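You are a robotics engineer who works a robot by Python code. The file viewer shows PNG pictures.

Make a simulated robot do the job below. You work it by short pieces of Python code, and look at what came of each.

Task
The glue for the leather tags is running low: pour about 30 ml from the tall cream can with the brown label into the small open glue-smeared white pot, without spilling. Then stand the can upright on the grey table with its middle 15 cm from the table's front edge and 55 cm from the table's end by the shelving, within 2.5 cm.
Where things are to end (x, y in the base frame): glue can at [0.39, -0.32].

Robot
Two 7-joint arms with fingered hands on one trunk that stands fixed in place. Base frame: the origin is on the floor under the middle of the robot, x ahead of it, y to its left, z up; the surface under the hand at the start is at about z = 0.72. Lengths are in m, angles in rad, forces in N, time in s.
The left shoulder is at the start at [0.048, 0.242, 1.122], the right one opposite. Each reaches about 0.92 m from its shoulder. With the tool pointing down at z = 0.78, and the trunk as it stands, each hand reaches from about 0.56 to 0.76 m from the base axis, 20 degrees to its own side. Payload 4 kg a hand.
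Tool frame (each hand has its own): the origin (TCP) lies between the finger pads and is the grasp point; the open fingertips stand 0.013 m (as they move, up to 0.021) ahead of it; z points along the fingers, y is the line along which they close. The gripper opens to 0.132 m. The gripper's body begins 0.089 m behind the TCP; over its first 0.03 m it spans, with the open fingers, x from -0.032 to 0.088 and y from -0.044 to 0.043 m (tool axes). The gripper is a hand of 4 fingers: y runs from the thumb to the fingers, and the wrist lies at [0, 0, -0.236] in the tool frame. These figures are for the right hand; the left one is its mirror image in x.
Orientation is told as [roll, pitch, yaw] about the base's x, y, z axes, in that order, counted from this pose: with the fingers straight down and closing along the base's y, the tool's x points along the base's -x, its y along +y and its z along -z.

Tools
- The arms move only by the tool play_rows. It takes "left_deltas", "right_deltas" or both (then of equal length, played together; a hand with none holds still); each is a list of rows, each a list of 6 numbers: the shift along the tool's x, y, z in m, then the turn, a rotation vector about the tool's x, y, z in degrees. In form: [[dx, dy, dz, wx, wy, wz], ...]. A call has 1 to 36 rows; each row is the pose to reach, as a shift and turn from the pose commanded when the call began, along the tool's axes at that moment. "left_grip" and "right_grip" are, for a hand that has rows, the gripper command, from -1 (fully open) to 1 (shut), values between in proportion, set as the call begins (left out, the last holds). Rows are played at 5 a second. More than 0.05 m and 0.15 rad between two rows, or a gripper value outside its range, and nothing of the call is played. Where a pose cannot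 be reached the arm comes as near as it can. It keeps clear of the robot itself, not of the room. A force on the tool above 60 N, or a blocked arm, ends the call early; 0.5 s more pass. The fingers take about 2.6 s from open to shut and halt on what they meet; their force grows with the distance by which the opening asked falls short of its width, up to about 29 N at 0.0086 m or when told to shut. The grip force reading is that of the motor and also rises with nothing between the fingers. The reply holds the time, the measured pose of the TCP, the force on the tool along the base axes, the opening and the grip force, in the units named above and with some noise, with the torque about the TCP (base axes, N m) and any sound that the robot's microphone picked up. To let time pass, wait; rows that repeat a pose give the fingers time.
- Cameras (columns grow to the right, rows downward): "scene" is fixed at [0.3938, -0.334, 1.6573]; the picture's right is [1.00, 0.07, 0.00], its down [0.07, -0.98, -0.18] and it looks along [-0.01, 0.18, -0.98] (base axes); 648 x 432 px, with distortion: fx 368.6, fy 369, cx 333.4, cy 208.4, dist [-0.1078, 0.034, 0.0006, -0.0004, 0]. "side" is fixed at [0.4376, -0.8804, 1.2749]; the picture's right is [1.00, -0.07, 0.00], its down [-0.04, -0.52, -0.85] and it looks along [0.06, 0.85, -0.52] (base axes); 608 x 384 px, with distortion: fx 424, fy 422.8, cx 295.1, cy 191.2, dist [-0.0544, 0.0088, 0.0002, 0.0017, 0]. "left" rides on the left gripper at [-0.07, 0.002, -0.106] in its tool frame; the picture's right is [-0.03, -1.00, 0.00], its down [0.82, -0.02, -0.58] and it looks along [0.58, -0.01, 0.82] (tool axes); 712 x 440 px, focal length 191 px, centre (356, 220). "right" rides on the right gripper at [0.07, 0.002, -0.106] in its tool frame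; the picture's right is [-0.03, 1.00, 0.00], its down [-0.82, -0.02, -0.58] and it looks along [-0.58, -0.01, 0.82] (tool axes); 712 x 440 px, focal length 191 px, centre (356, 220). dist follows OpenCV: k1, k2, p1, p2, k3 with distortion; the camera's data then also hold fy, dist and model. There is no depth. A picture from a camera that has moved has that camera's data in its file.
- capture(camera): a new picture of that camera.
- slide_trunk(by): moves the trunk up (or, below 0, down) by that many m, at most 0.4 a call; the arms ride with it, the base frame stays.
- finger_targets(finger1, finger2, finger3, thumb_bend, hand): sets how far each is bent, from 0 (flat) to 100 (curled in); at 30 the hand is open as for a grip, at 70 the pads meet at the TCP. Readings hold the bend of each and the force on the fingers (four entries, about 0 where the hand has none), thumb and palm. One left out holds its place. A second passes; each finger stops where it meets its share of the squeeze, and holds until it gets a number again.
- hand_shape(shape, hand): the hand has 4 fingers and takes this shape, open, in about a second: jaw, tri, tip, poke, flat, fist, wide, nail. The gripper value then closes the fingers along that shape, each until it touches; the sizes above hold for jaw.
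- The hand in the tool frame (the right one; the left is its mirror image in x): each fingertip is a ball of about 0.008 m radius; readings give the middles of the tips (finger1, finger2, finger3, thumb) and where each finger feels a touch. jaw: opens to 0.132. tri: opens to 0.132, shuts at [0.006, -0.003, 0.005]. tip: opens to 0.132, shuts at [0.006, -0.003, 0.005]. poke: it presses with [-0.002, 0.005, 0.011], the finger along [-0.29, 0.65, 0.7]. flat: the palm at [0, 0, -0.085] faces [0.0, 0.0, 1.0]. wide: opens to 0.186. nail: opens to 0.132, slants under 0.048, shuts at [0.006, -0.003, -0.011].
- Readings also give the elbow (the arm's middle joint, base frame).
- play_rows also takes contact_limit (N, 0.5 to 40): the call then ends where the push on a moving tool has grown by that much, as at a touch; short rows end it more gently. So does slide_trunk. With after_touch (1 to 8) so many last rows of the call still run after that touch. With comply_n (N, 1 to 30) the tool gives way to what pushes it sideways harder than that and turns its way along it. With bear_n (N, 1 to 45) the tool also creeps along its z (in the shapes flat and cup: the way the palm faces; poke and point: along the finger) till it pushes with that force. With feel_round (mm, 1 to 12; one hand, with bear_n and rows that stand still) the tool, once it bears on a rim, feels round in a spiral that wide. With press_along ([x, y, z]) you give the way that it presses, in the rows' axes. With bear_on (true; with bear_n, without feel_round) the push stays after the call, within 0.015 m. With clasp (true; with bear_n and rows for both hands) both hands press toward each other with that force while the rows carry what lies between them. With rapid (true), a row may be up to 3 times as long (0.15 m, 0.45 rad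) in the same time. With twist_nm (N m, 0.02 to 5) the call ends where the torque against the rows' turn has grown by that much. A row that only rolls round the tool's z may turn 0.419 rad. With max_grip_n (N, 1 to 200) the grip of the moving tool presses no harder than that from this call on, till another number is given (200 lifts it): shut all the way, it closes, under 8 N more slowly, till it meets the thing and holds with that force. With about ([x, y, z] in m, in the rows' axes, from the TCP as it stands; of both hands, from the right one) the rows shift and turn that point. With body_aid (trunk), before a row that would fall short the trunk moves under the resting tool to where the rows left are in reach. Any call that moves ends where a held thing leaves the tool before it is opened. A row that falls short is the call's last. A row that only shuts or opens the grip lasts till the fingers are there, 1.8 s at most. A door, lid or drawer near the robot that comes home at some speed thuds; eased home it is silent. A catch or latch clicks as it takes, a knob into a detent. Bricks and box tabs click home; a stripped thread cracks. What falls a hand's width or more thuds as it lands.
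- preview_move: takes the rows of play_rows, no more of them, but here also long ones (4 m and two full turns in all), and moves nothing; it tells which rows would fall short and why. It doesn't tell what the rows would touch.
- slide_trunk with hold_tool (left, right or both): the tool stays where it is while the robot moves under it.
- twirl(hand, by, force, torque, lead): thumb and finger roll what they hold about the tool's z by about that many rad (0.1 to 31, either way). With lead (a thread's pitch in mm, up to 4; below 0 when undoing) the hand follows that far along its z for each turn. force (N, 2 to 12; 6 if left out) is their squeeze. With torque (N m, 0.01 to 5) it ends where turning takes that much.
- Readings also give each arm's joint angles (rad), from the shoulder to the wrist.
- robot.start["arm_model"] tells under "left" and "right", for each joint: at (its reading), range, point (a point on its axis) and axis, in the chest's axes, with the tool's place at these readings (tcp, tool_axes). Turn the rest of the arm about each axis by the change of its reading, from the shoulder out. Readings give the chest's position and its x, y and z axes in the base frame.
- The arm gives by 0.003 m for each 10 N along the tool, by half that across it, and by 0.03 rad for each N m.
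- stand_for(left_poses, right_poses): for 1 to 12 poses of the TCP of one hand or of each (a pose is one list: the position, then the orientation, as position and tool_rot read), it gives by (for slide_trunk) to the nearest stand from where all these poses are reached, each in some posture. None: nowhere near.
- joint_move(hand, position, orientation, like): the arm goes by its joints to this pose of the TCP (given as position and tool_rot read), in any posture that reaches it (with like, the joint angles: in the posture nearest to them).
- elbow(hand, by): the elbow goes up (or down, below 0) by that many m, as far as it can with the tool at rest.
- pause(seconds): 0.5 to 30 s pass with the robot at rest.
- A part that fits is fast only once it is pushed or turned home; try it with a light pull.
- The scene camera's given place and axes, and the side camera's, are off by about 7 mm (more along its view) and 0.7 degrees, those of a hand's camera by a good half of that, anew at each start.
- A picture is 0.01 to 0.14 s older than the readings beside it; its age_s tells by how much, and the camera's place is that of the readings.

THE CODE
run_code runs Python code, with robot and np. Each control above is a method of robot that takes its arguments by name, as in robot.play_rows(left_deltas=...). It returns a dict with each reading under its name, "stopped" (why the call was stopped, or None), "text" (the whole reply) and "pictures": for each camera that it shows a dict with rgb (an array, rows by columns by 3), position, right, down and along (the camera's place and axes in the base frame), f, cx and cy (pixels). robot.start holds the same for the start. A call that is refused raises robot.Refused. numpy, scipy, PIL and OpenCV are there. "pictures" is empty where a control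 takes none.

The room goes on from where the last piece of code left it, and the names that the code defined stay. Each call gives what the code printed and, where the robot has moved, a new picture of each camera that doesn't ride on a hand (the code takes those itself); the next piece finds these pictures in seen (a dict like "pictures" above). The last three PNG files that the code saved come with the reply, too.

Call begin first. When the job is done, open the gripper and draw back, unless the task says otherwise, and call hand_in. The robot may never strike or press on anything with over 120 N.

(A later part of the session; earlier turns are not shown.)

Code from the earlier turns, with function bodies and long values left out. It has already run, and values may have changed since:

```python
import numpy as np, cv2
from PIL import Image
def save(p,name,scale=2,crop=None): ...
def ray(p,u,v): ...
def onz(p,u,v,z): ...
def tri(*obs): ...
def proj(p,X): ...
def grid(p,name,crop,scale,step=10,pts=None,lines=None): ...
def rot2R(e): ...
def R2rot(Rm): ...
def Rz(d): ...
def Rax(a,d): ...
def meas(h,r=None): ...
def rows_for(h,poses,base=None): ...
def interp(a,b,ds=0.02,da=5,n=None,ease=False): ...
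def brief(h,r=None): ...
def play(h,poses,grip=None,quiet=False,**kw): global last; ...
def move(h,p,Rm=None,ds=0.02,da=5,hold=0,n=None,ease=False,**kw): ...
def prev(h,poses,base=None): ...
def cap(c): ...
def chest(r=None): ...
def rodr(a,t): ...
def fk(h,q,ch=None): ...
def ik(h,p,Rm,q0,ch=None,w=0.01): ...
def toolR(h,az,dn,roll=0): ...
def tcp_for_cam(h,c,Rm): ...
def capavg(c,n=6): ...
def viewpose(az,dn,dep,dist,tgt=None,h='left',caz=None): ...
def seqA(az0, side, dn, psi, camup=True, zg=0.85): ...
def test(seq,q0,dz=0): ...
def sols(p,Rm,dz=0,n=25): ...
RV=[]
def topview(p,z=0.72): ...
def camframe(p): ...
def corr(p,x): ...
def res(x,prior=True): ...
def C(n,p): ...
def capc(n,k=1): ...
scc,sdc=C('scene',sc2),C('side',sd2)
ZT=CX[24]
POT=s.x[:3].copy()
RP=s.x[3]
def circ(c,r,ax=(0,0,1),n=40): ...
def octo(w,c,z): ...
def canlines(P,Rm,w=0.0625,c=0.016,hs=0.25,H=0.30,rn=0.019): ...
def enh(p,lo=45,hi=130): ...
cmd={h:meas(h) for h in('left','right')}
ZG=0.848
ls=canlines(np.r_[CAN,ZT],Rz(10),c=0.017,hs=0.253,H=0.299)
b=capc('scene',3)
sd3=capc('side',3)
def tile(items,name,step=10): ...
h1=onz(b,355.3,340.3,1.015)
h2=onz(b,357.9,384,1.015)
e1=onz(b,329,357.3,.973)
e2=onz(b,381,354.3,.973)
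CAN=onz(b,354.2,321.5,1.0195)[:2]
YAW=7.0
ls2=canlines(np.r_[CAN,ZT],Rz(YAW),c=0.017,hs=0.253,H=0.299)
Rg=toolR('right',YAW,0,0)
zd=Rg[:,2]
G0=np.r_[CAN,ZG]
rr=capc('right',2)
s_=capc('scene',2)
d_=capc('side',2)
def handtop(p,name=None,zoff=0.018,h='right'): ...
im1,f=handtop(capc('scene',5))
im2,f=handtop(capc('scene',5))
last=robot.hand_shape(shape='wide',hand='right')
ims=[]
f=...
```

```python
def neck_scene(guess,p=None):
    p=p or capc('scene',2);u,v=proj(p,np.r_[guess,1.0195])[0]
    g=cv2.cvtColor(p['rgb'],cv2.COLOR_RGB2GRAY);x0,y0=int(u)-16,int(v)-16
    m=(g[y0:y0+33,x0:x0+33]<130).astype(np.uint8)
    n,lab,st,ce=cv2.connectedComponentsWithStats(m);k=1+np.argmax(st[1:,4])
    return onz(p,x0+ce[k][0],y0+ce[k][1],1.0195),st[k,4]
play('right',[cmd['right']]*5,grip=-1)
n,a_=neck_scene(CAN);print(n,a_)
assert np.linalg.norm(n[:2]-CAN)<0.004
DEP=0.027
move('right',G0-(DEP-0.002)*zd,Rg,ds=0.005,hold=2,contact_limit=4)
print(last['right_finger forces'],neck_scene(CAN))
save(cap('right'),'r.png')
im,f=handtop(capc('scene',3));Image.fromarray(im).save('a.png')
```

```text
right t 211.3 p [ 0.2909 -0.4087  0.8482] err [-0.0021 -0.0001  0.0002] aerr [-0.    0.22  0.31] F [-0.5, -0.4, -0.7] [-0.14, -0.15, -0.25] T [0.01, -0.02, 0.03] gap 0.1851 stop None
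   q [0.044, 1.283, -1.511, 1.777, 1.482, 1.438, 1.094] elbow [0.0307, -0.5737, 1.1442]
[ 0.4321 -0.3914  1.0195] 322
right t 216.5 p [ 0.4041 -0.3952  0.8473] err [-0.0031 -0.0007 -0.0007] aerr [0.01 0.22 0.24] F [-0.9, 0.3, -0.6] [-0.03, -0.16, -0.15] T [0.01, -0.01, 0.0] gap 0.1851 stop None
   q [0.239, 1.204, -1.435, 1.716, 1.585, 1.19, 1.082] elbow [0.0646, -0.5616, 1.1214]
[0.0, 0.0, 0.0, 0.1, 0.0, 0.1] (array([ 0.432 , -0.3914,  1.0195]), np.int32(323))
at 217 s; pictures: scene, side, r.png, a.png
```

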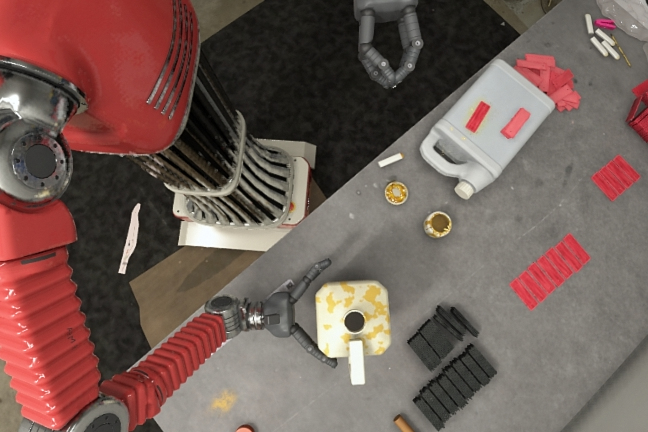

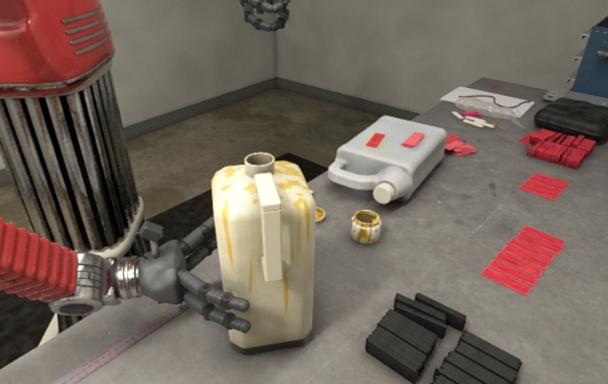

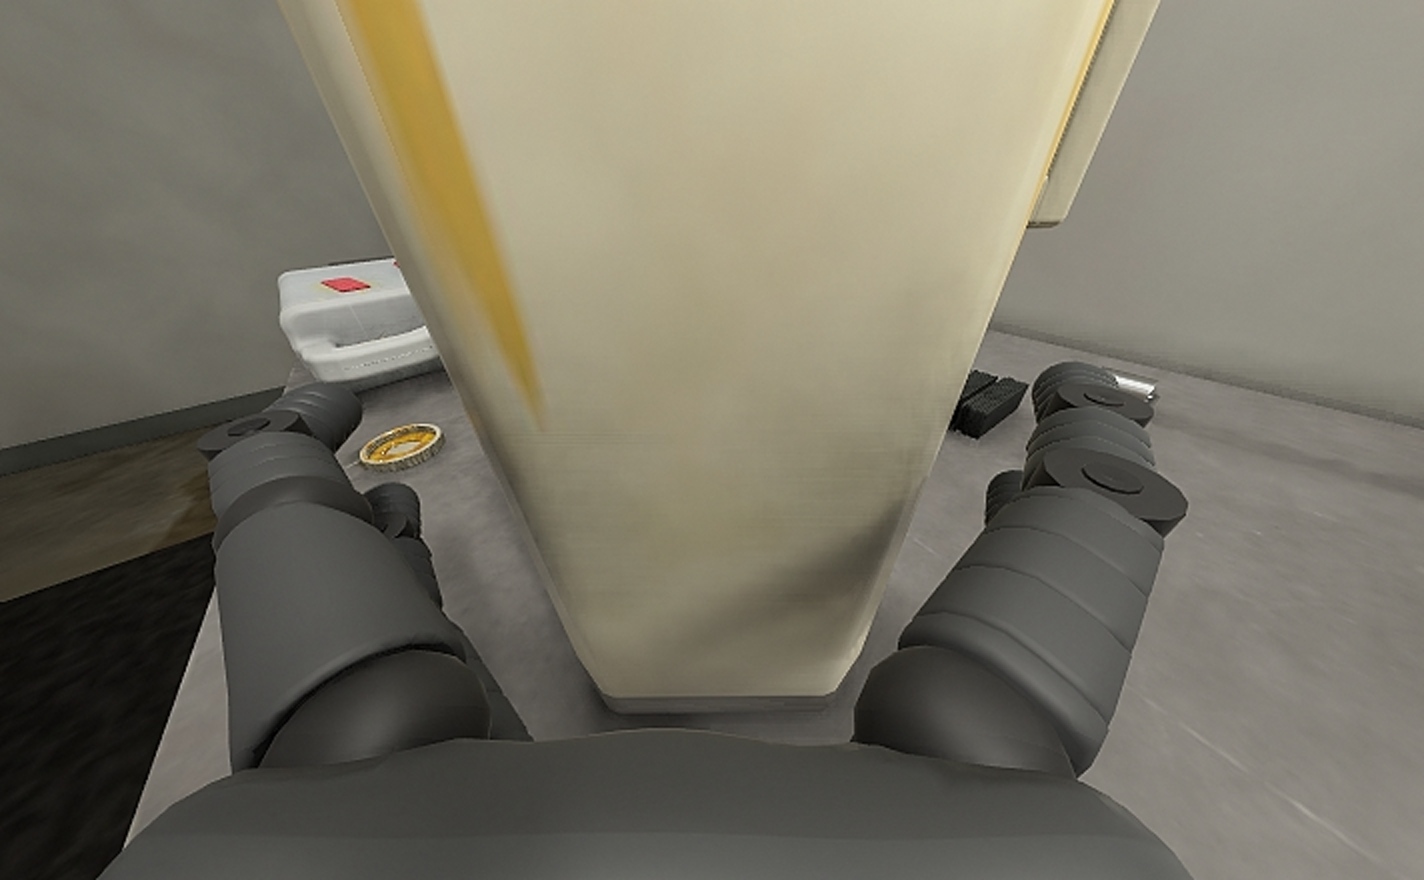

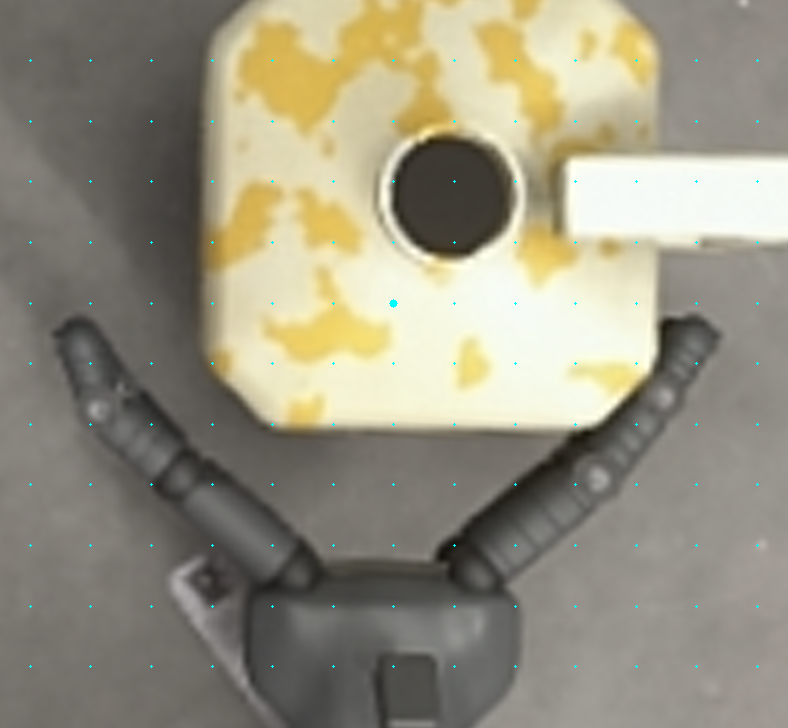

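```python
move('right',cmd['right'][0]+0.002*Rg[:,1]+0.002*zd,Rg,hold=2)
play('right',[cmd['right']]*4,grip=-0.45)
play('right',[cmd['right']]*14,grip=1)
print(last['text']);print(neck_scene(CAN))
save(cap('right'),'r.png')
im,f=handtop(capc('scene',3));Image.fromarray(im).save('a.png')
```

```text
right t 217.3 p [ 0.4058 -0.3974  0.8471] err [-0.0036 -0.0011 -0.0009] aerr [-0.04  0.27  0.14] F [0.5, -0.9, -0.2] [0.04, 0.14, 0.3] T [0.02, 0.01, -0.02] gap 0.1851 stop None
   q [0.243, 1.206, -1.433, 1.709, 1.583, 1.185, 1.087] elbow [0.0646, -0.5616, 1.1214]
right t 219.6 p [ 0.4058 -0.3971  0.8471] err [-0.0036 -0.0008 -0.0009] aerr [0.   0.1  0.07] F [-0.4, 0.4, 0.4] [-0.04, 0.05, 0.22] T [0.02, -0.03, 0.03] gap 0.133 stop None
   q [0.243, 1.206, -1.433, 1.709, 1.583, 1.185, 1.087] elbow [0.0646, -0.5616, 1.1214]
right t 223.1 p [ 0.4057 -0.3969  0.8471] err [-0.0037 -0.0006 -0.0009] aerr [0.   0.16 0.24] F [0.0, 1.0, 0.0] [-0.23, 0.96, 0.16] T [-0.04, -0.08, 0.05] gap 0.1235 stop None
   q [0.241, 1.204, -1.433, 1.709, 1.581, 1.187, 1.089] elbow [0.0646, -0.5616, 1.1214]
time: 223.1
left_position: [0.4612, -0.0222, 1.1295]
left_tool_rot: [-0.007, -1.224, -1.391]
left_ft_force: [0.8, 0.1, 0.0]
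left_mean force: [-0.07, -0.07, 0.06]
left_ft_torque: [0.01, 0.0, -0.03]
left_finger_gap: 0.0
left_gripper_force: 29.2
left_shape: jaw
left_bend: [71.0, 71.0, 72.0, 70.0]
left_finger forces: [0.1, 0.0, 0.0, 0.0, 0.0, 0.0]
left_fingertips: [[-0.0177, 0.0046, 0.005], [0.018, 0.0046, 0.005], [0.0179, -0.0038, 0.0049], [-0.018, -0.0042, 0.0031]]
left_joint angles: [2.002, 0.684, -2.265, 2.059, -2.224, -0.216, -0.89]
left_elbow: [0.3015, 0.4468, 1.3657]
right_position: [0.4057, -0.3969, 0.8471]
right_tool_rot: [-0.127, 1.568, 3.141]
right_ft_force: [0.0, 1.0, 0.0]
right_mean force: [-0.23, 0.96, 0.16]
right_ft_torque: [-0.04, -0.08, 0.05]
right_finger_gap: 0.1235
right_gripper_force: 29.3
right_shape: wide
right_bend: [33.0, 33.0, 34.0, 33.0]
right_finger forces: [27.0, 27.3, 27.1, 0.0, 28.8, 0.1]
right_fingertips: [[0.0181, 0.069, 0.0055], [-0.0181, 0.0673, 0.0061], [-0.0181, -0.0679, 0.0063], [0.0185, -0.0678, 0.0058]]
right_touch: [[0.0181, 0.064, 0.0021], [-0.0178, 0.0642, 0.0032], [-0.0178, -0.0636, 0.0031], [0.0184, -0.0626, 0.0015]]
right_joint angles: [0.241, 1.204, -1.433, 1.709, 1.581, 1.187, 1.089]
right_elbow: [0.0646, -0.5616, 1.1214]
right joints allow a turn about the tool's z of: [1.92, -4.014]
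trunk travel left (down, up): [-0.5, 0.255]
chest position: [0.0074, 0.0092, 1.2767]
chest axes: [[0.9996, -0.0002, -0.0284], [0.0, 1.0, -0.0074], [0.0284, 0.0074, 0.9996]]
(array([ 0.4323, -0.3893,  1.0195]), np.int32(326))
at 223 s; pictures: scene, side, r.png, a.png
```

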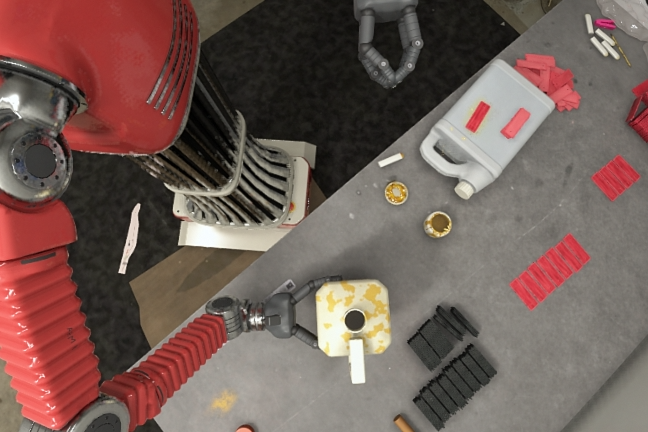

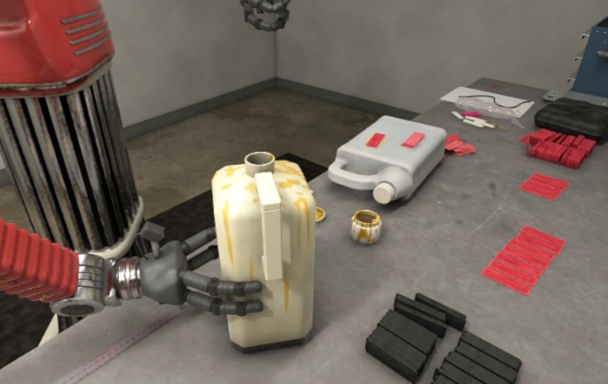

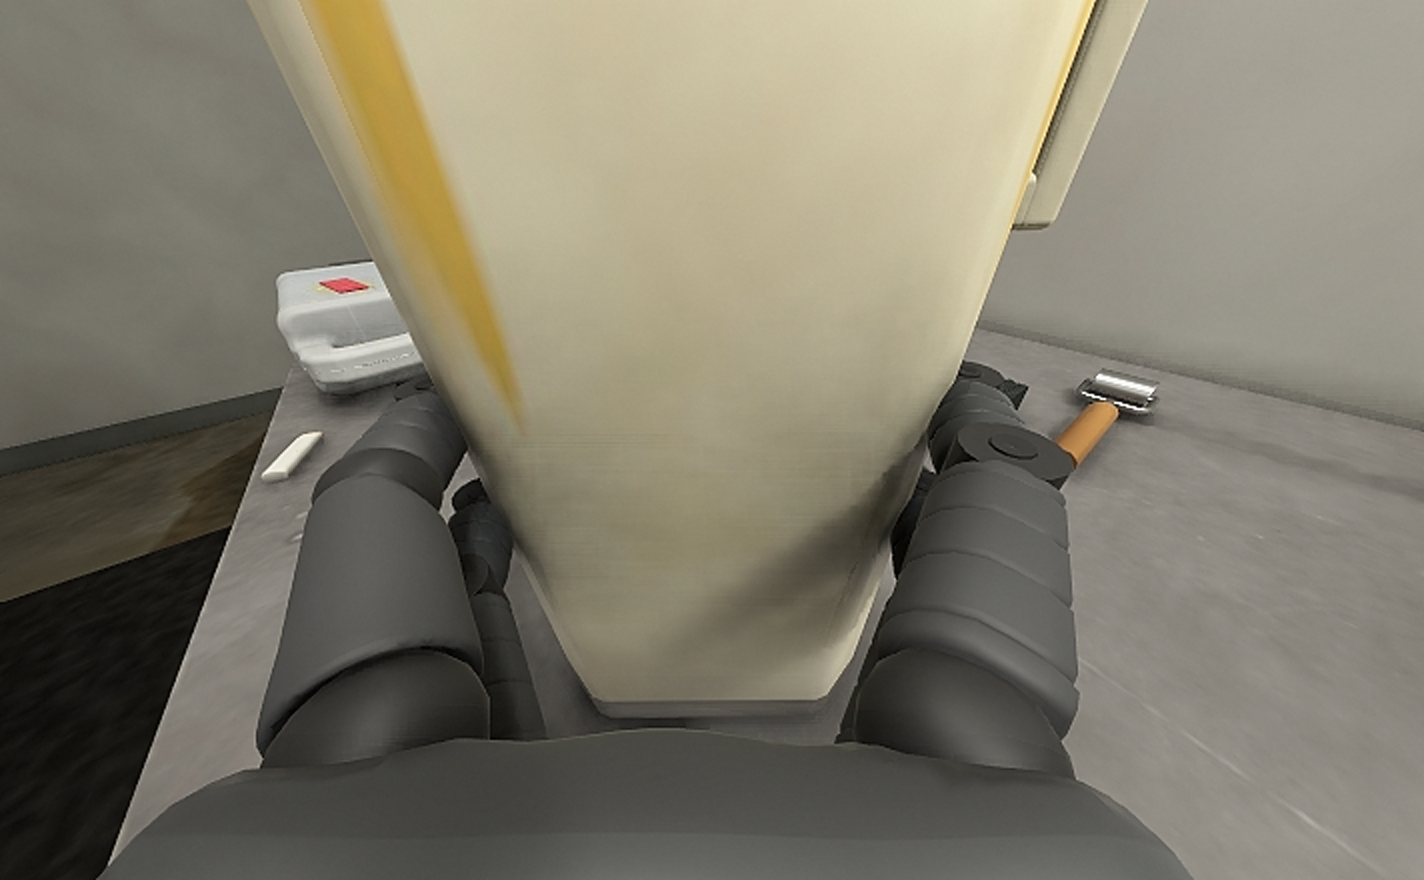

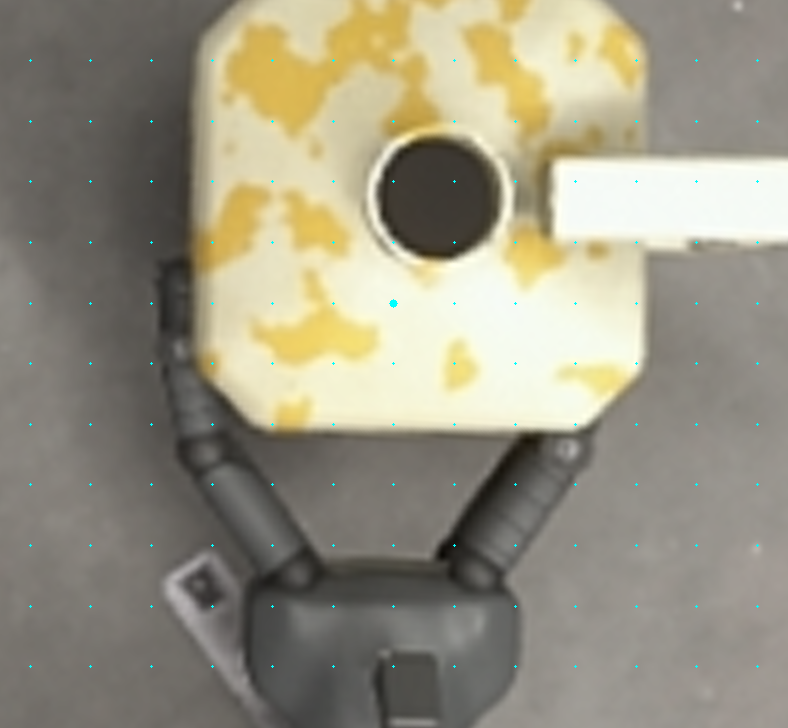

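```python
grip_ref=capavg('right',3);grip_pose=meas('right')
move('right',cmd['right'][0]+[0,0,0.025],Rg,ds=0.002,hold=5)
a=capavg('right',3)
last=robot.pause(seconds=10);print(last['right_mean force'],last['right_ft_torque'],last['right_finger forces'],last['right_fingertips'],last['right_touch'])
b=capavg('right',3)
brief('right');print(neck_scene(CAN))
def edges(p):
    g=cv2.cvtColor(p['rgb'],cv2.COLOR_RGB2GRAY).astype(float);col=g[335:362,330:390].mean(1);d=np.diff(col);k=np.argmin(d)
    w=-d[max(k-2,0):k+3];return 335+.5+(np.arange(max(k-2,0),k+3)*w).sum()/w.sum()
print(edges(grip_ref),edges(a),edges(b))
Image.fromarray(np.hstack([grip_ref['rgb'],b['rgb']])).save('a.png')
```

```text
right t 226.8 p [ 0.408  -0.3979  0.8703] err [-0.0014 -0.0016 -0.0027] aerr [-0.02  0.27  0.14] F [0.2, -0.2, -6.1] [0.23, -0.1, -5.79] T [-0.04, 0.17, 0.01] gap 0.1234 stop None
   q [0.243, 1.267, -1.415, 1.801, 1.611, 1.169, 1.054] elbow [0.0614, -0.5704, 1.1426]
[0.02, 0.0, -5.77] [0.0, 0.16, 0.01] [26.9, 29.0, 28.6, 0.1, 27.3, 0.0] [[0.0181, 0.069, 0.0055], [-0.0181, 0.0673, 0.0061], [-0.0181, -0.0679, 0.0063], [0.0185, -0.0678, 0.0058]] [[0.0181, 0.0632, 0.0019], [-0.017, 0.0643, 0.0018], [-0.0174, -0.0635, 0.0035], [0.0172, -0.0628, 0.0024]]
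right t 236.8 p [ 0.408  -0.3978  0.8703] err [-0.0014 -0.0015 -0.0027] aerr [-0.02  0.33  0.14] F [0.0, -0.1, -5.6] [0.02, 0.0, -5.77] T [0.0, 0.16, 0.01] gap 0.1227 stop None
   q [0.243, 1.267, -1.415, 1.801, 1.611, 1.169, 1.054] elbow [0.0614, -0.5704, 1.1426]
(array([ 0.438 , -0.3928,  1.0195]), np.int32(349))
Traceback (most recent call last):
  File "code28", line 11, in <module>
    print(edges(grip_ref),edges(a),edges(b))
                          ~~~~~^^^
  File "code28", line 10, in edges
    w=-d[max(k-2,0):k+3];return 335+.5+(np.arange(max(k-2,0),k+3)*w).sum()/w.sum()
                                        ~~~~~~~~~~~~~~~~~~~~~~~~~^~
ValueError: operands could not be broadcast together with shapes (5,) (3,)
at 237 s; pictures: scene, side
```

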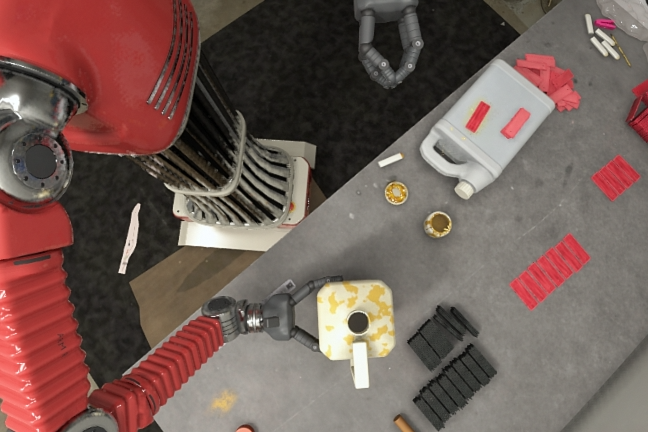

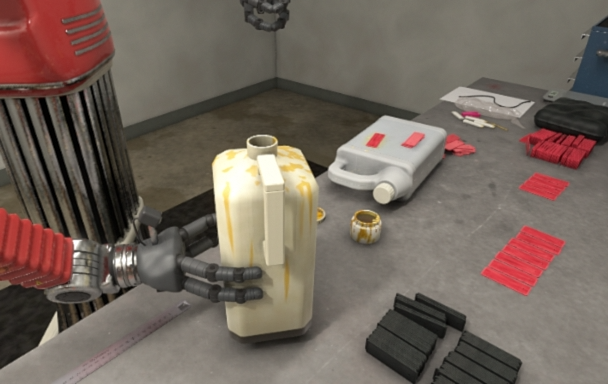

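```python
tile([(grip_ref,(200,150,520,380),1.8,None),(a,(200,150,520,380),1.8,None),(b,(200,150,520,380),1.8,None)],'a.png',20)
def weigh(n=3):
    global last
    w=[]
    for i in range(n):
        last=robot.pause(seconds=30);w.append(last['right_mean force'])
    w=np.array(w);print('weigh',w[:,2],'mean',w.mean(0));return -w[:,2].mean()
W0=weigh(4)
# retained volume against tilt
hh=0.002
x,y,z=np.meshgrid(np.arange(-.061,.0611,hh),np.arange(-.061,.0611,hh),np.arange(0.003,.299,hh),indexing='ij')
t=np.clip((z-.255)/(.278-.255),0,1);w=.061*(1-t)+.0165*t
box=(np.maximum(abs(x),abs(y))<=w)&(abs(x)+abs(y)<=w*1.73)
cyl=np.hypot(x,y)<=w
for th in (85,90,92,94,96,98,100,102,105,108,110,115,120,130):
    c,s_=np.cos(np.radians(th)),np.sin(np.radians(th))
    below=(z*c-x*s_)<(0.299*c-0.0165*s_) if th<90 else (z*c-x*s_)<max(0.299*c-0.0165*s_,0.278*c-0.0165*s_)
    b2=(z*c-x*s_)<(0.299*c-0.0165*s_)
    print(th,[int((m&bb).sum()*hh**3*1e6) for m in(box,cyl) for bb in(below,b2)])
```

```text
weigh [-5.8  -5.83 -5.84 -5.81] mean [-0.0125  0.01   -5.82  ]
85 [1789, 1789, 1462, 1462]
90 [1339, 1339, 1020, 1020]
92 [1160, 1138, 851, 830]
94 [998, 950, 705, 663]
96 [835, 763, 569, 509]
98 [675, 582, 446, 375]
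100 [529, 432, 347, 275]
102 [428, 332, 279, 208]
105 [326, 232, 211, 143]
108 [258, 167, 165, 100]
110 [223, 134, 142, 79]
115 [161, 77, 101, 43]
120 [119, 41, 73, 21]
130 [66, 5, 39, 1]
at 357 s; pictures: scene, side, a.png
```

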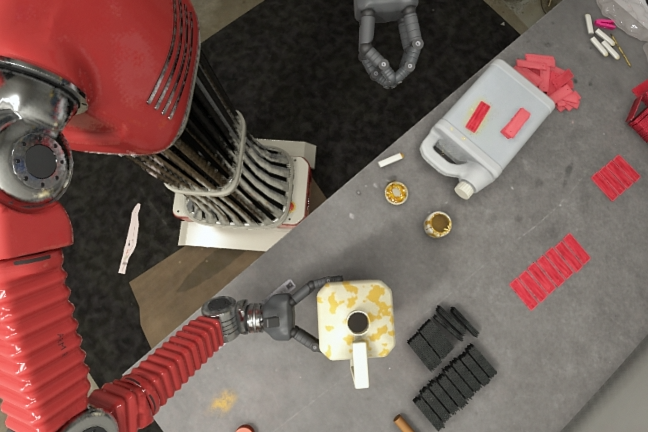

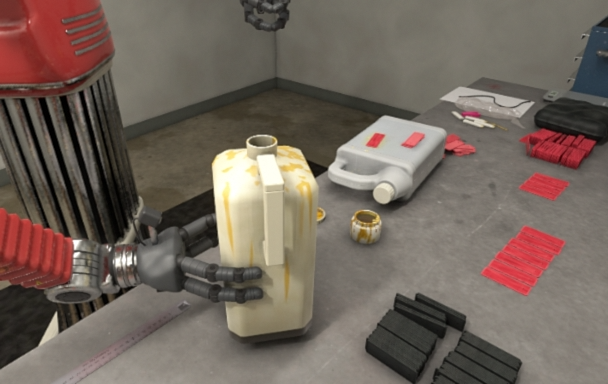

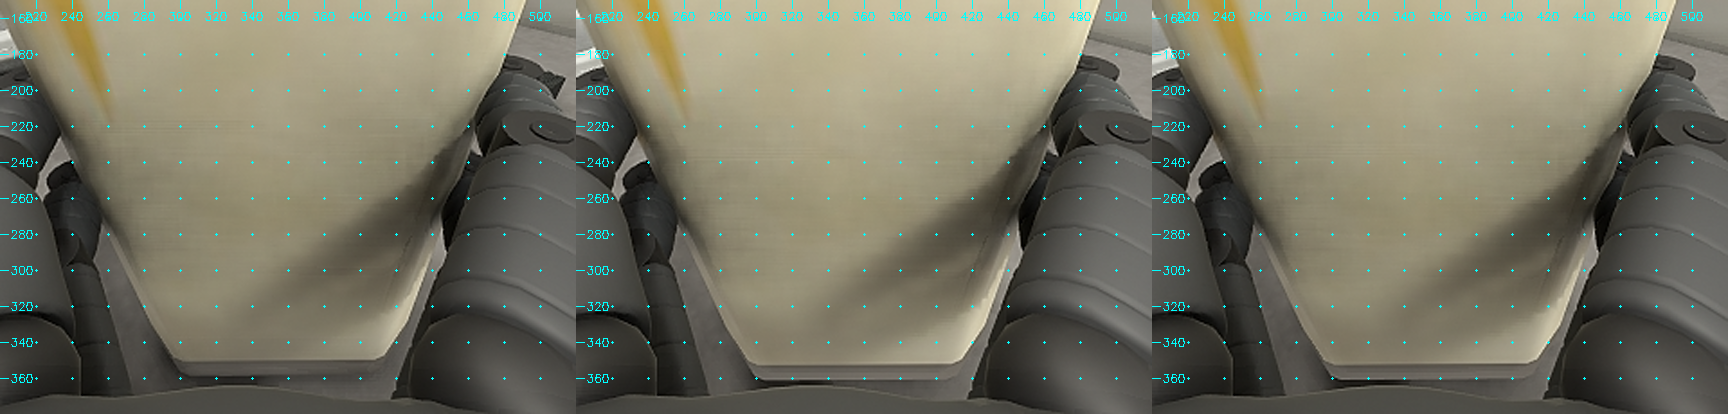

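```python
c2=capavg('right',3);print('creep',np.abs(c2['rgb'].astype(int)-b['rgb'])[330:362,300:420].mean())
s_=capc('scene',4);d_=capc('side',4)
tile([(s_,(335,300,385,395),9,None),(d_,(235,125,300,200),11,None)],'a.png',5)
u,v=proj(s_,neck_scene(CAN,s_)[0])[0];print(u,v)
print('stack',tri((scc,408,341),(sdc,365,343)),tri((scc,438,306),(sdc,396,294)))
```

```text
creep 5.352951388888889
357.72541572492173 322.6627176786309
stack (array([ 0.5795, -0.4628,  0.7348]), [0.0007314456429735973, 0.0007314456429734598]) (array([ 0.6478, -0.377 ,  0.7459]), [0.0015750247764722176, 0.0015750247764723983])
at 357 s; pictures: a.png
```

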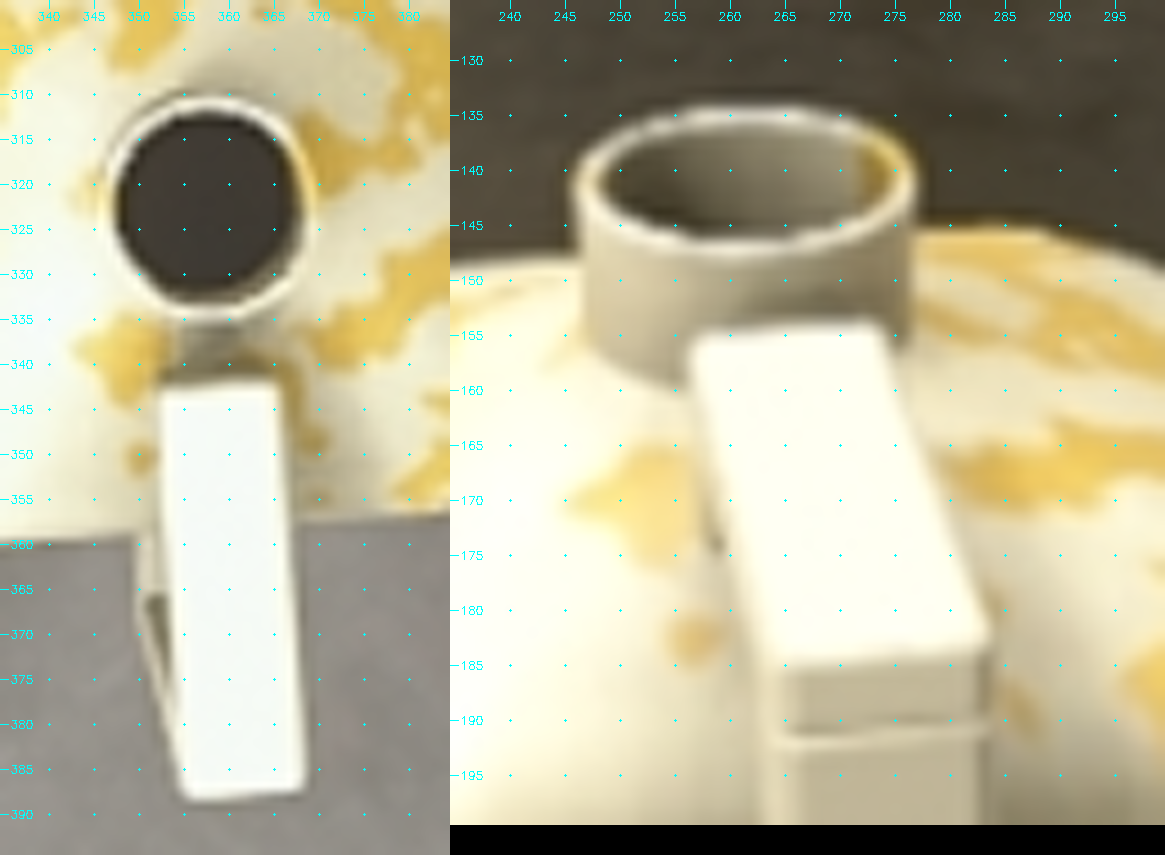

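```python
def edges(p):
    g=cv2.cvtColor(p['rgb'],cv2.COLOR_RGB2GRAY).astype(float);col=g[340:364,330:390].mean(1);return np.round(col).astype(int)
for p in (grip_ref,a,b,c2): print(edges(p))
N,e=tri((s_,357.7,322.7),(d_,261.3,140.8));print(N,e)
P,Rm=meas('right');print('neck in tool',Rm.T@(N-P))
print('at grip',grip_pose[1].T@(np.array([0.4323,-0.3893,1.0195])-grip_pose[0]))
tile([(a,(200,150,520,380),1.8,None),(b,(200,150,520,380),1.8,None),(c2,(200,150,520,380),1.8,None)],'a.png',20)
```

```text
[119 120 119 119 119 119 119 119 120 122  86  79  84  84  88  84  82  79
  65  55  59  59  63  63]
[129 131 132 134 135 136 137 138 139 140 142 149 121  83  91  98  97 109
 108 109 117  59  65  64]
[124 125 127 128 129 131 131 133 133 135 137 142  92  84  89  94  95 104
 103 107  95  54  62  61]
[128 130 131 133 134 135 136 137 137 140 142 138  81  90  97  96 107 106
 107 115  70  60  63  62]
[ 0.4362 -0.3901  1.0442] [0.0002673735486551704, 0.00026737354865530945]
neck in tool [ 0.174  -0.0042  0.0281]
at grip [ 0.1725 -0.0042  0.0269]
at 357 s; pictures: a.png
```

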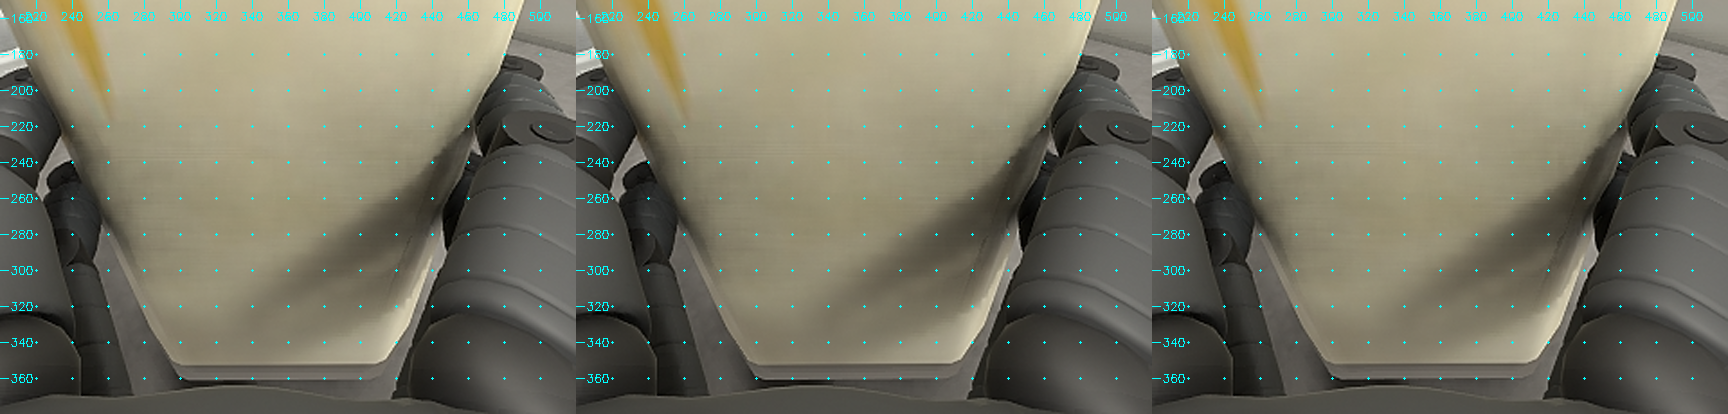

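```python
NECK=np.array([0.174,-0.003,0.028]);PSI=60.
CanInTool=np.c_[[0,0,1],[0,-1,0],[1,0,0]].astype(float)   # can x=tool z, can y=pour side, can z=tool x
def canpose(P,Rm):
    Rc=Rm@CanInTool;return P+Rm@NECK-0.299*Rc[:,2],Rc
def lip_of(P,Rm): return P+Rm@(NECK+[0,-0.0175,0])
def pourR(th):
    d=np.array([np.cos(np.radians(PSI)),np.sin(np.radians(PSI)),0]);return Rax(np.cross([0,0,1],d),th)@toolR('right',PSI-90,0)
DV=np.array([np.cos(np.radians(PSI)),np.sin(np.radians(PSI)),0]);LV=np.cross([0,0,1],DV)
CORR=np.zeros(3)
def lipz(th): return np.interp(th,[40,60,70,80,85,90,95,100,130],[1.02,0.945,0.90,0.853,0.83,0.812,0.802,0.796,0.796])
def pourpose(th,dz=0):
    Rm=pourR(th);lip=np.r_[POT[:2],lipz(th)+dz]-0.004*DV
    return lip-Rm@(NECK+[0,-0.0175,0])+CORR,Rm
def body(P,Rm):
    B,Rc=canpose(P,Rm);pts=[]
    for z in np.linspace(0,.255,18):
        o=octo(.064,.017,z)
        for a_,b_ in zip(o[:-1],o[1:]): pts+=[a_+(b_-a_)*t for t in np.linspace(0,1,6)]
    for t in np.linspace(0,1,8): pts+=list(circ([0,0,.255+.023*t],.064-.045*t))+list(circ([0,0,.278+.021*t],.019))
    pts=B+np.array(pts)@Rc.T
    hand=P+np.array([[x,y,z] for x in(-.03,.03) for y in(-.085,.085) for z in(.012,-.05)]+[[.1,0,-.106],[0,-.05,-.236],[0,.05,-.236]])@Rm.T
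    return np.vstack([pts,hand])
def clear(P,Rm):
    X=body(P,Rm);r_=np.hypot(*(X[:,:2]-POT[:2]).T)
    dp=np.hypot(np.maximum(r_-.030,0),np.maximum(X[:,2]-.772,0)).min()
    return X[:,2].min()-ZT,dp
up0=(np.array([0.43,-0.385,0.905]),Rg);up1=(np.array([0.49,-0.33,0.905]),pourR(0))
path=interp(cmd['right'],up0,0.008,2)+interp(up0,up1,0.008,2.5)+interp(up1,pourpose(40),0.008,2.5)+[pourpose(t) for t in np.arange(42,111,2)]
for p_,Rm in path[::4]: print(np.round(p_,3),np.round(clear(p_,Rm),3))
prev('right',path[::3])
test(path[::10],last['right_joint angles'])
OBS=viewpose(-50,47,48,0.25);print(OBS[0]);prev('left',[(OBS[0]+[-0.02,0.03,0.1],OBS[1]),OBS])
```

```text
[ 0.414 -0.394  0.879] [0.034 0.178]
[ 0.43  -0.385  0.905] [0.059 0.16 ]
[ 0.446 -0.37   0.905] [0.059 0.141]
[ 0.462 -0.356  0.905] [0.059 0.125]
[ 0.478 -0.341  0.905] [0.059 0.114]
[ 0.494 -0.327  0.905] [0.056 0.108]
[ 0.509 -0.315  0.903] [0.046 0.11 ]
[ 0.524 -0.302  0.902] [0.04  0.099]
[ 0.539 -0.29   0.901] [0.039 0.085]
[ 0.548 -0.284  0.897] [0.038 0.079]
[ 0.541 -0.297  0.886] [0.034 0.082]
[ 0.535 -0.308  0.878] [0.034 0.08 ]
[ 0.53  -0.315  0.866] [0.033 0.077]
[ 0.527 -0.32   0.853] [0.033 0.052]
[ 0.526 -0.322  0.84 ] [0.031 0.023]
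[ 0.527 -0.321  0.832] [0.027 0.013]
[ 0.529 -0.317  0.843] [0.034 0.012]
[ 0.533 -0.31   0.864] [0.043 0.016]
every row is in reach
right fingertips at the last pose, as now bent (base frame): [[0.556, -0.278, 0.928], [0.539, -0.308, 0.939], [0.518, -0.344, 0.81], [0.535, -0.315, 0.798]]
   [ 0.414 -0.394  0.879] [ 0.26  1.28 -1.4   1.85  1.64  1.15  1.  ] e 0.000 elb [ 0.06 -0.57  1.15] wr [ 0.18 -0.42  0.88]
   [ 0.454 -0.363  0.905] [ 0.31  1.14 -1.33  1.98  1.99  1.28  0.62] e 0.000 elb [ 0.08 -0.55  1.11] wr [ 0.22 -0.33  0.91]
   [ 0.494 -0.327  0.905] [ 0.38  0.78 -1.23  1.87  2.19  1.61  0.25] e 0.000 elb [ 0.13 -0.47  1.02] wr [ 0.29 -0.21  0.9 ]
   [ 0.531 -0.296  0.901] [ 0.5   0.68 -1.3   1.76  2.25  1.61 -0.2 ] e 0.000 elb [ 0.17 -0.44  1.02] wr [ 0.33 -0.18  0.9 ]
   [ 0.541 -0.297  0.886] [ 0.56  0.67 -1.37  1.69  2.28  1.62 -0.52] e 0.000 elb [ 0.18 -0.44  1.02] wr [ 0.34 -0.18  0.89]
   [ 0.528 -0.318  0.86 ] [ 0.57  0.69 -1.45  1.64  2.29  1.63 -0.77] e 0.000 elb [ 0.18 -0.44  1.02] wr [ 0.32 -0.2   0.86]
   [ 0.527 -0.321  0.832] [ 0.59  0.66 -1.53  1.54  2.31  1.63 -1.03] e 0.000 elb [ 0.19 -0.43  1.02] wr [ 0.32 -0.2   0.83]
   [ 0.536 -0.306  0.875] [ 0.68  0.69 -1.58  1.66  2.38  1.7  -1.45] e 0.000 elb [ 0.21 -0.44  1.04] wr [ 0.33 -0.19  0.87]
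[ 0.5445 -0.0703  0.8294]
every row is in reach
left fingertips at the last pose, as now bent (base frame): [[0.557, -0.079, 0.837], [0.54, -0.059, 0.813], [0.533, -0.065, 0.813], [0.55, -0.084, 0.838]]
at 357 s; pictures: scene, side
```

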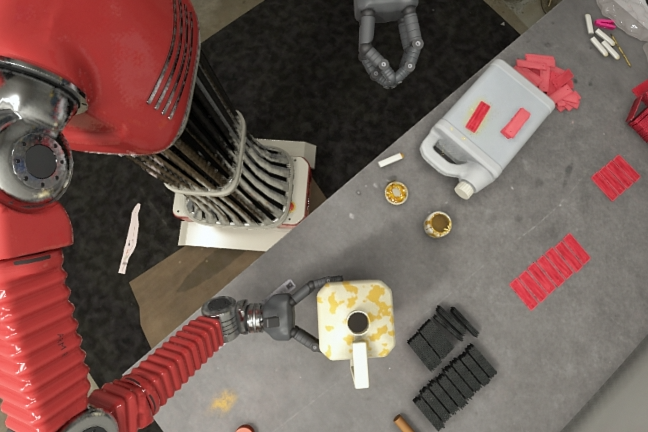

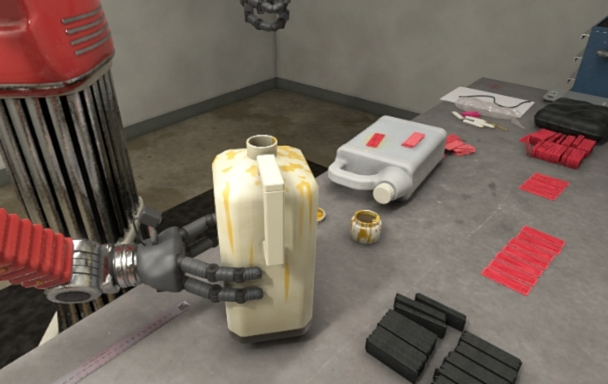

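```python
move('left',OBS[0]+[-0.02,0.03,0.1],OBS[1],ds=0.02,da=4)
move('left',*OBS,ds=0.01,hold=4)
ob0=capc('left',6)
play('right',interp(cmd['right'],up0,0.006,2)+interp(up0,up1,n=26,ease=True)+[up1]*4)
ob1=capc('left',4)
P,Rm=meas('right');B,Rc=canpose(P,Rm)
ls=canlines(B,Rc,c=0.017,hs=0.253,H=0.299)+[circ(POT,RP)]
grid(ob1,'l.png',(0,0,712,440),2,0,lines=ls)
print(edges(capavg('right',2)))
```

```text
left t 359.6 p [ 0.5237 -0.0411  0.9303] err [-0.0008 -0.0008  0.0009] aerr [0.04 0.26 0.05] F [0.1, 0.5, 0.2] None T [0.0, 0.0, -0.02] gap 0.0 stop None
   q [1.435, 0.468, -1.874, 1.847, -2.436, 0.691, -0.637] elbow [0.3506, 0.3774, 1.2091]
left t 363.4 p [ 0.5434 -0.0692  0.8276] err [-0.0011  0.0011 -0.0018] aerr [0.04 0.26 0.05] F [-0.5, -0.7, -0.5] [0.03, 0.09, -0.17] T [0.0, 0.02, -0.03] gap 0.0 stop None
   q [1.237, 0.321, -1.89, 1.536, -2.566, 0.555, -0.649] elbow [0.3452, 0.3266, 1.147]
right t 371.8 p [ 0.4879 -0.3306  0.9036] err [-0.0021 -0.0006 -0.0014] aerr [0.02 0.22 0.  ] F [0.0, -0.5, -5.9] [-0.67, 0.57, -5.7] T [0.13, 0.12, 0.01] gap 0.1228 stop None
   q [0.372, 0.808, -1.241, 1.876, 2.192, 1.607, 0.325] elbow [0.1259, -0.4785, 1.0267]
[104 104 105 105 106 106 107 107 108 108 110 112 107  73  78  84  84  93
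  98  98 105  81  59  61]
at 372 s; pictures: scene, side, l.png
```

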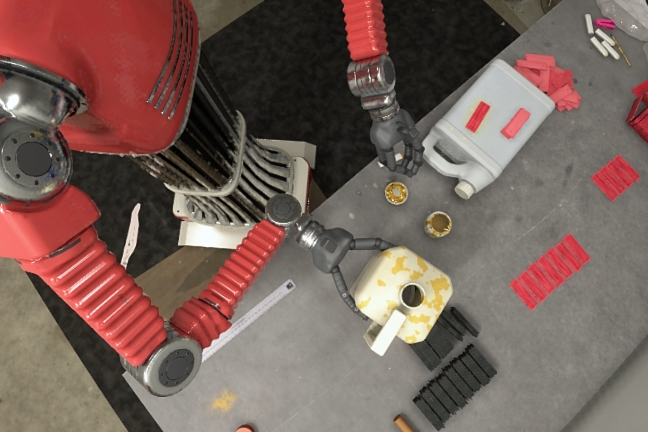

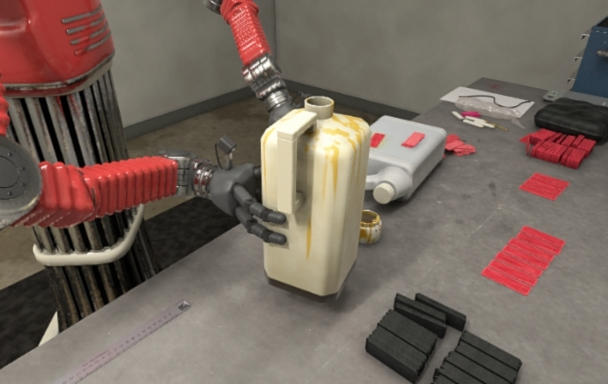

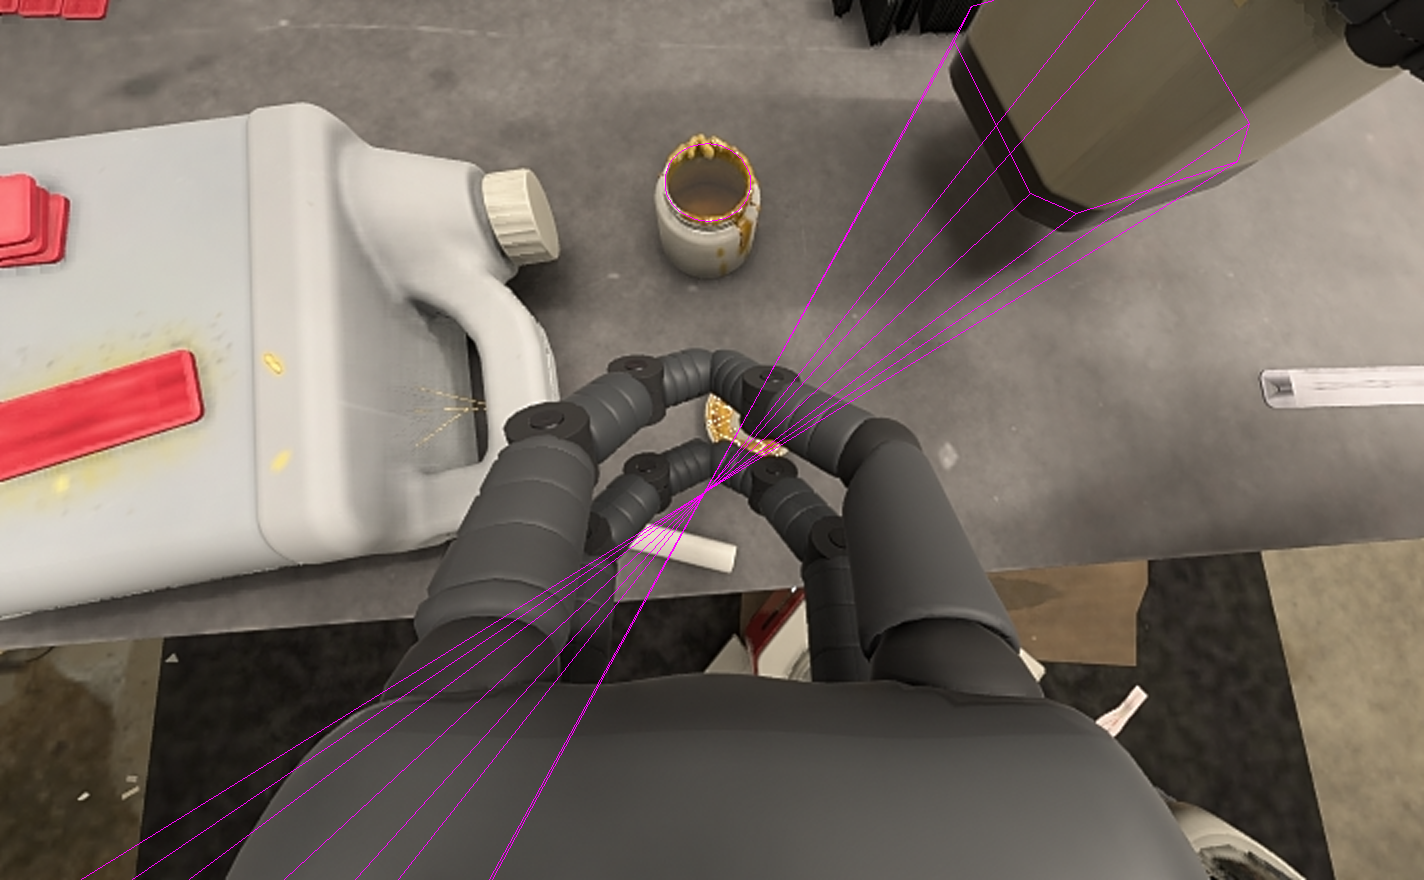

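```python
OBS=viewpose(-50,36,48,0.25);print(OBS[0])
move('left',*OBS,ds=0.006,da=2,hold=3)
ob0=capc('left',6)
play('right',interp(up1,pourpose(40),0.006,2)+[pourpose(t) for t in np.arange(41.5,66.1,1.5)]+[pourpose(66)]*5)
def overlay(name='a.png'):
    P,Rm=meas('right');B,Rc=canpose(P,Rm);lip=lip_of(P,Rm)
    ls=[circ(P+Rm@NECK,.019,Rc[:,2]),circ(POT,RP),np.array([lip,np.r_[lip[:2],POT[2]]])]
    global ol,os_,od
    ol,os_,od=capc('left',3),capc('scene',3),capc('side',3)
    tile([(ol,(290,0,450,185),5,ls),(os_,(405,190,475,275),7,ls),(od,(325,140,405,255),7,ls)],name)
    print('lip',lip,'rel along/lat',(lip-POT)@DV,(lip-POT)@LV,'tilt',np.degrees(np.arccos(Rc[2,2])))
overlay()
print(last['right_finger forces'],edges(capavg('right',2)))
```

```text
[ 0.5596 -0.0883  0.8358]
left t 373.7 p [ 0.558  -0.087   0.8339] err [-0.0016  0.0013 -0.0019] aerr [ 0.31  0.3  -0.07] F [0.9, 0.4, 0.3] [-0.04, -0.15, 0.42] T [0.02, -0.02, -0.01] gap 0.0 stop None
   q [1.051, 0.347, -1.698, 1.491, -2.838, 0.464, -0.635] elbow [0.319, 0.3328, 1.0929]
right t 382.7 p [ 0.5274 -0.3163  0.8646] err [-0.0027 -0.001  -0.0014] aerr [0.13 0.33 0.07] F [-0.4, -0.5, -5.9] [-0.28, 0.09, -6.01] T [0.26, 0.04, -0.02] gap 0.1228 stop None
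   q [0.55, 0.702, -1.431, 1.646, 2.288, 1.613, -0.696] elbow [0.1791, -0.4472, 1.0279]
lip [ 0.6354 -0.1854  0.9163] rel along/lat -0.006100415667501539 0.0017357784004138712 tilt 66.05036416353161
[23.1, 32.0, 34.7, 0.0, 25.6, 0.0] [145 146 146 147 147 148 148 148 148 149 151 152  91  90  97  99 106 111
 110 104 132 146 142 146]
at 383 s; pictures: scene, side, a.png
```

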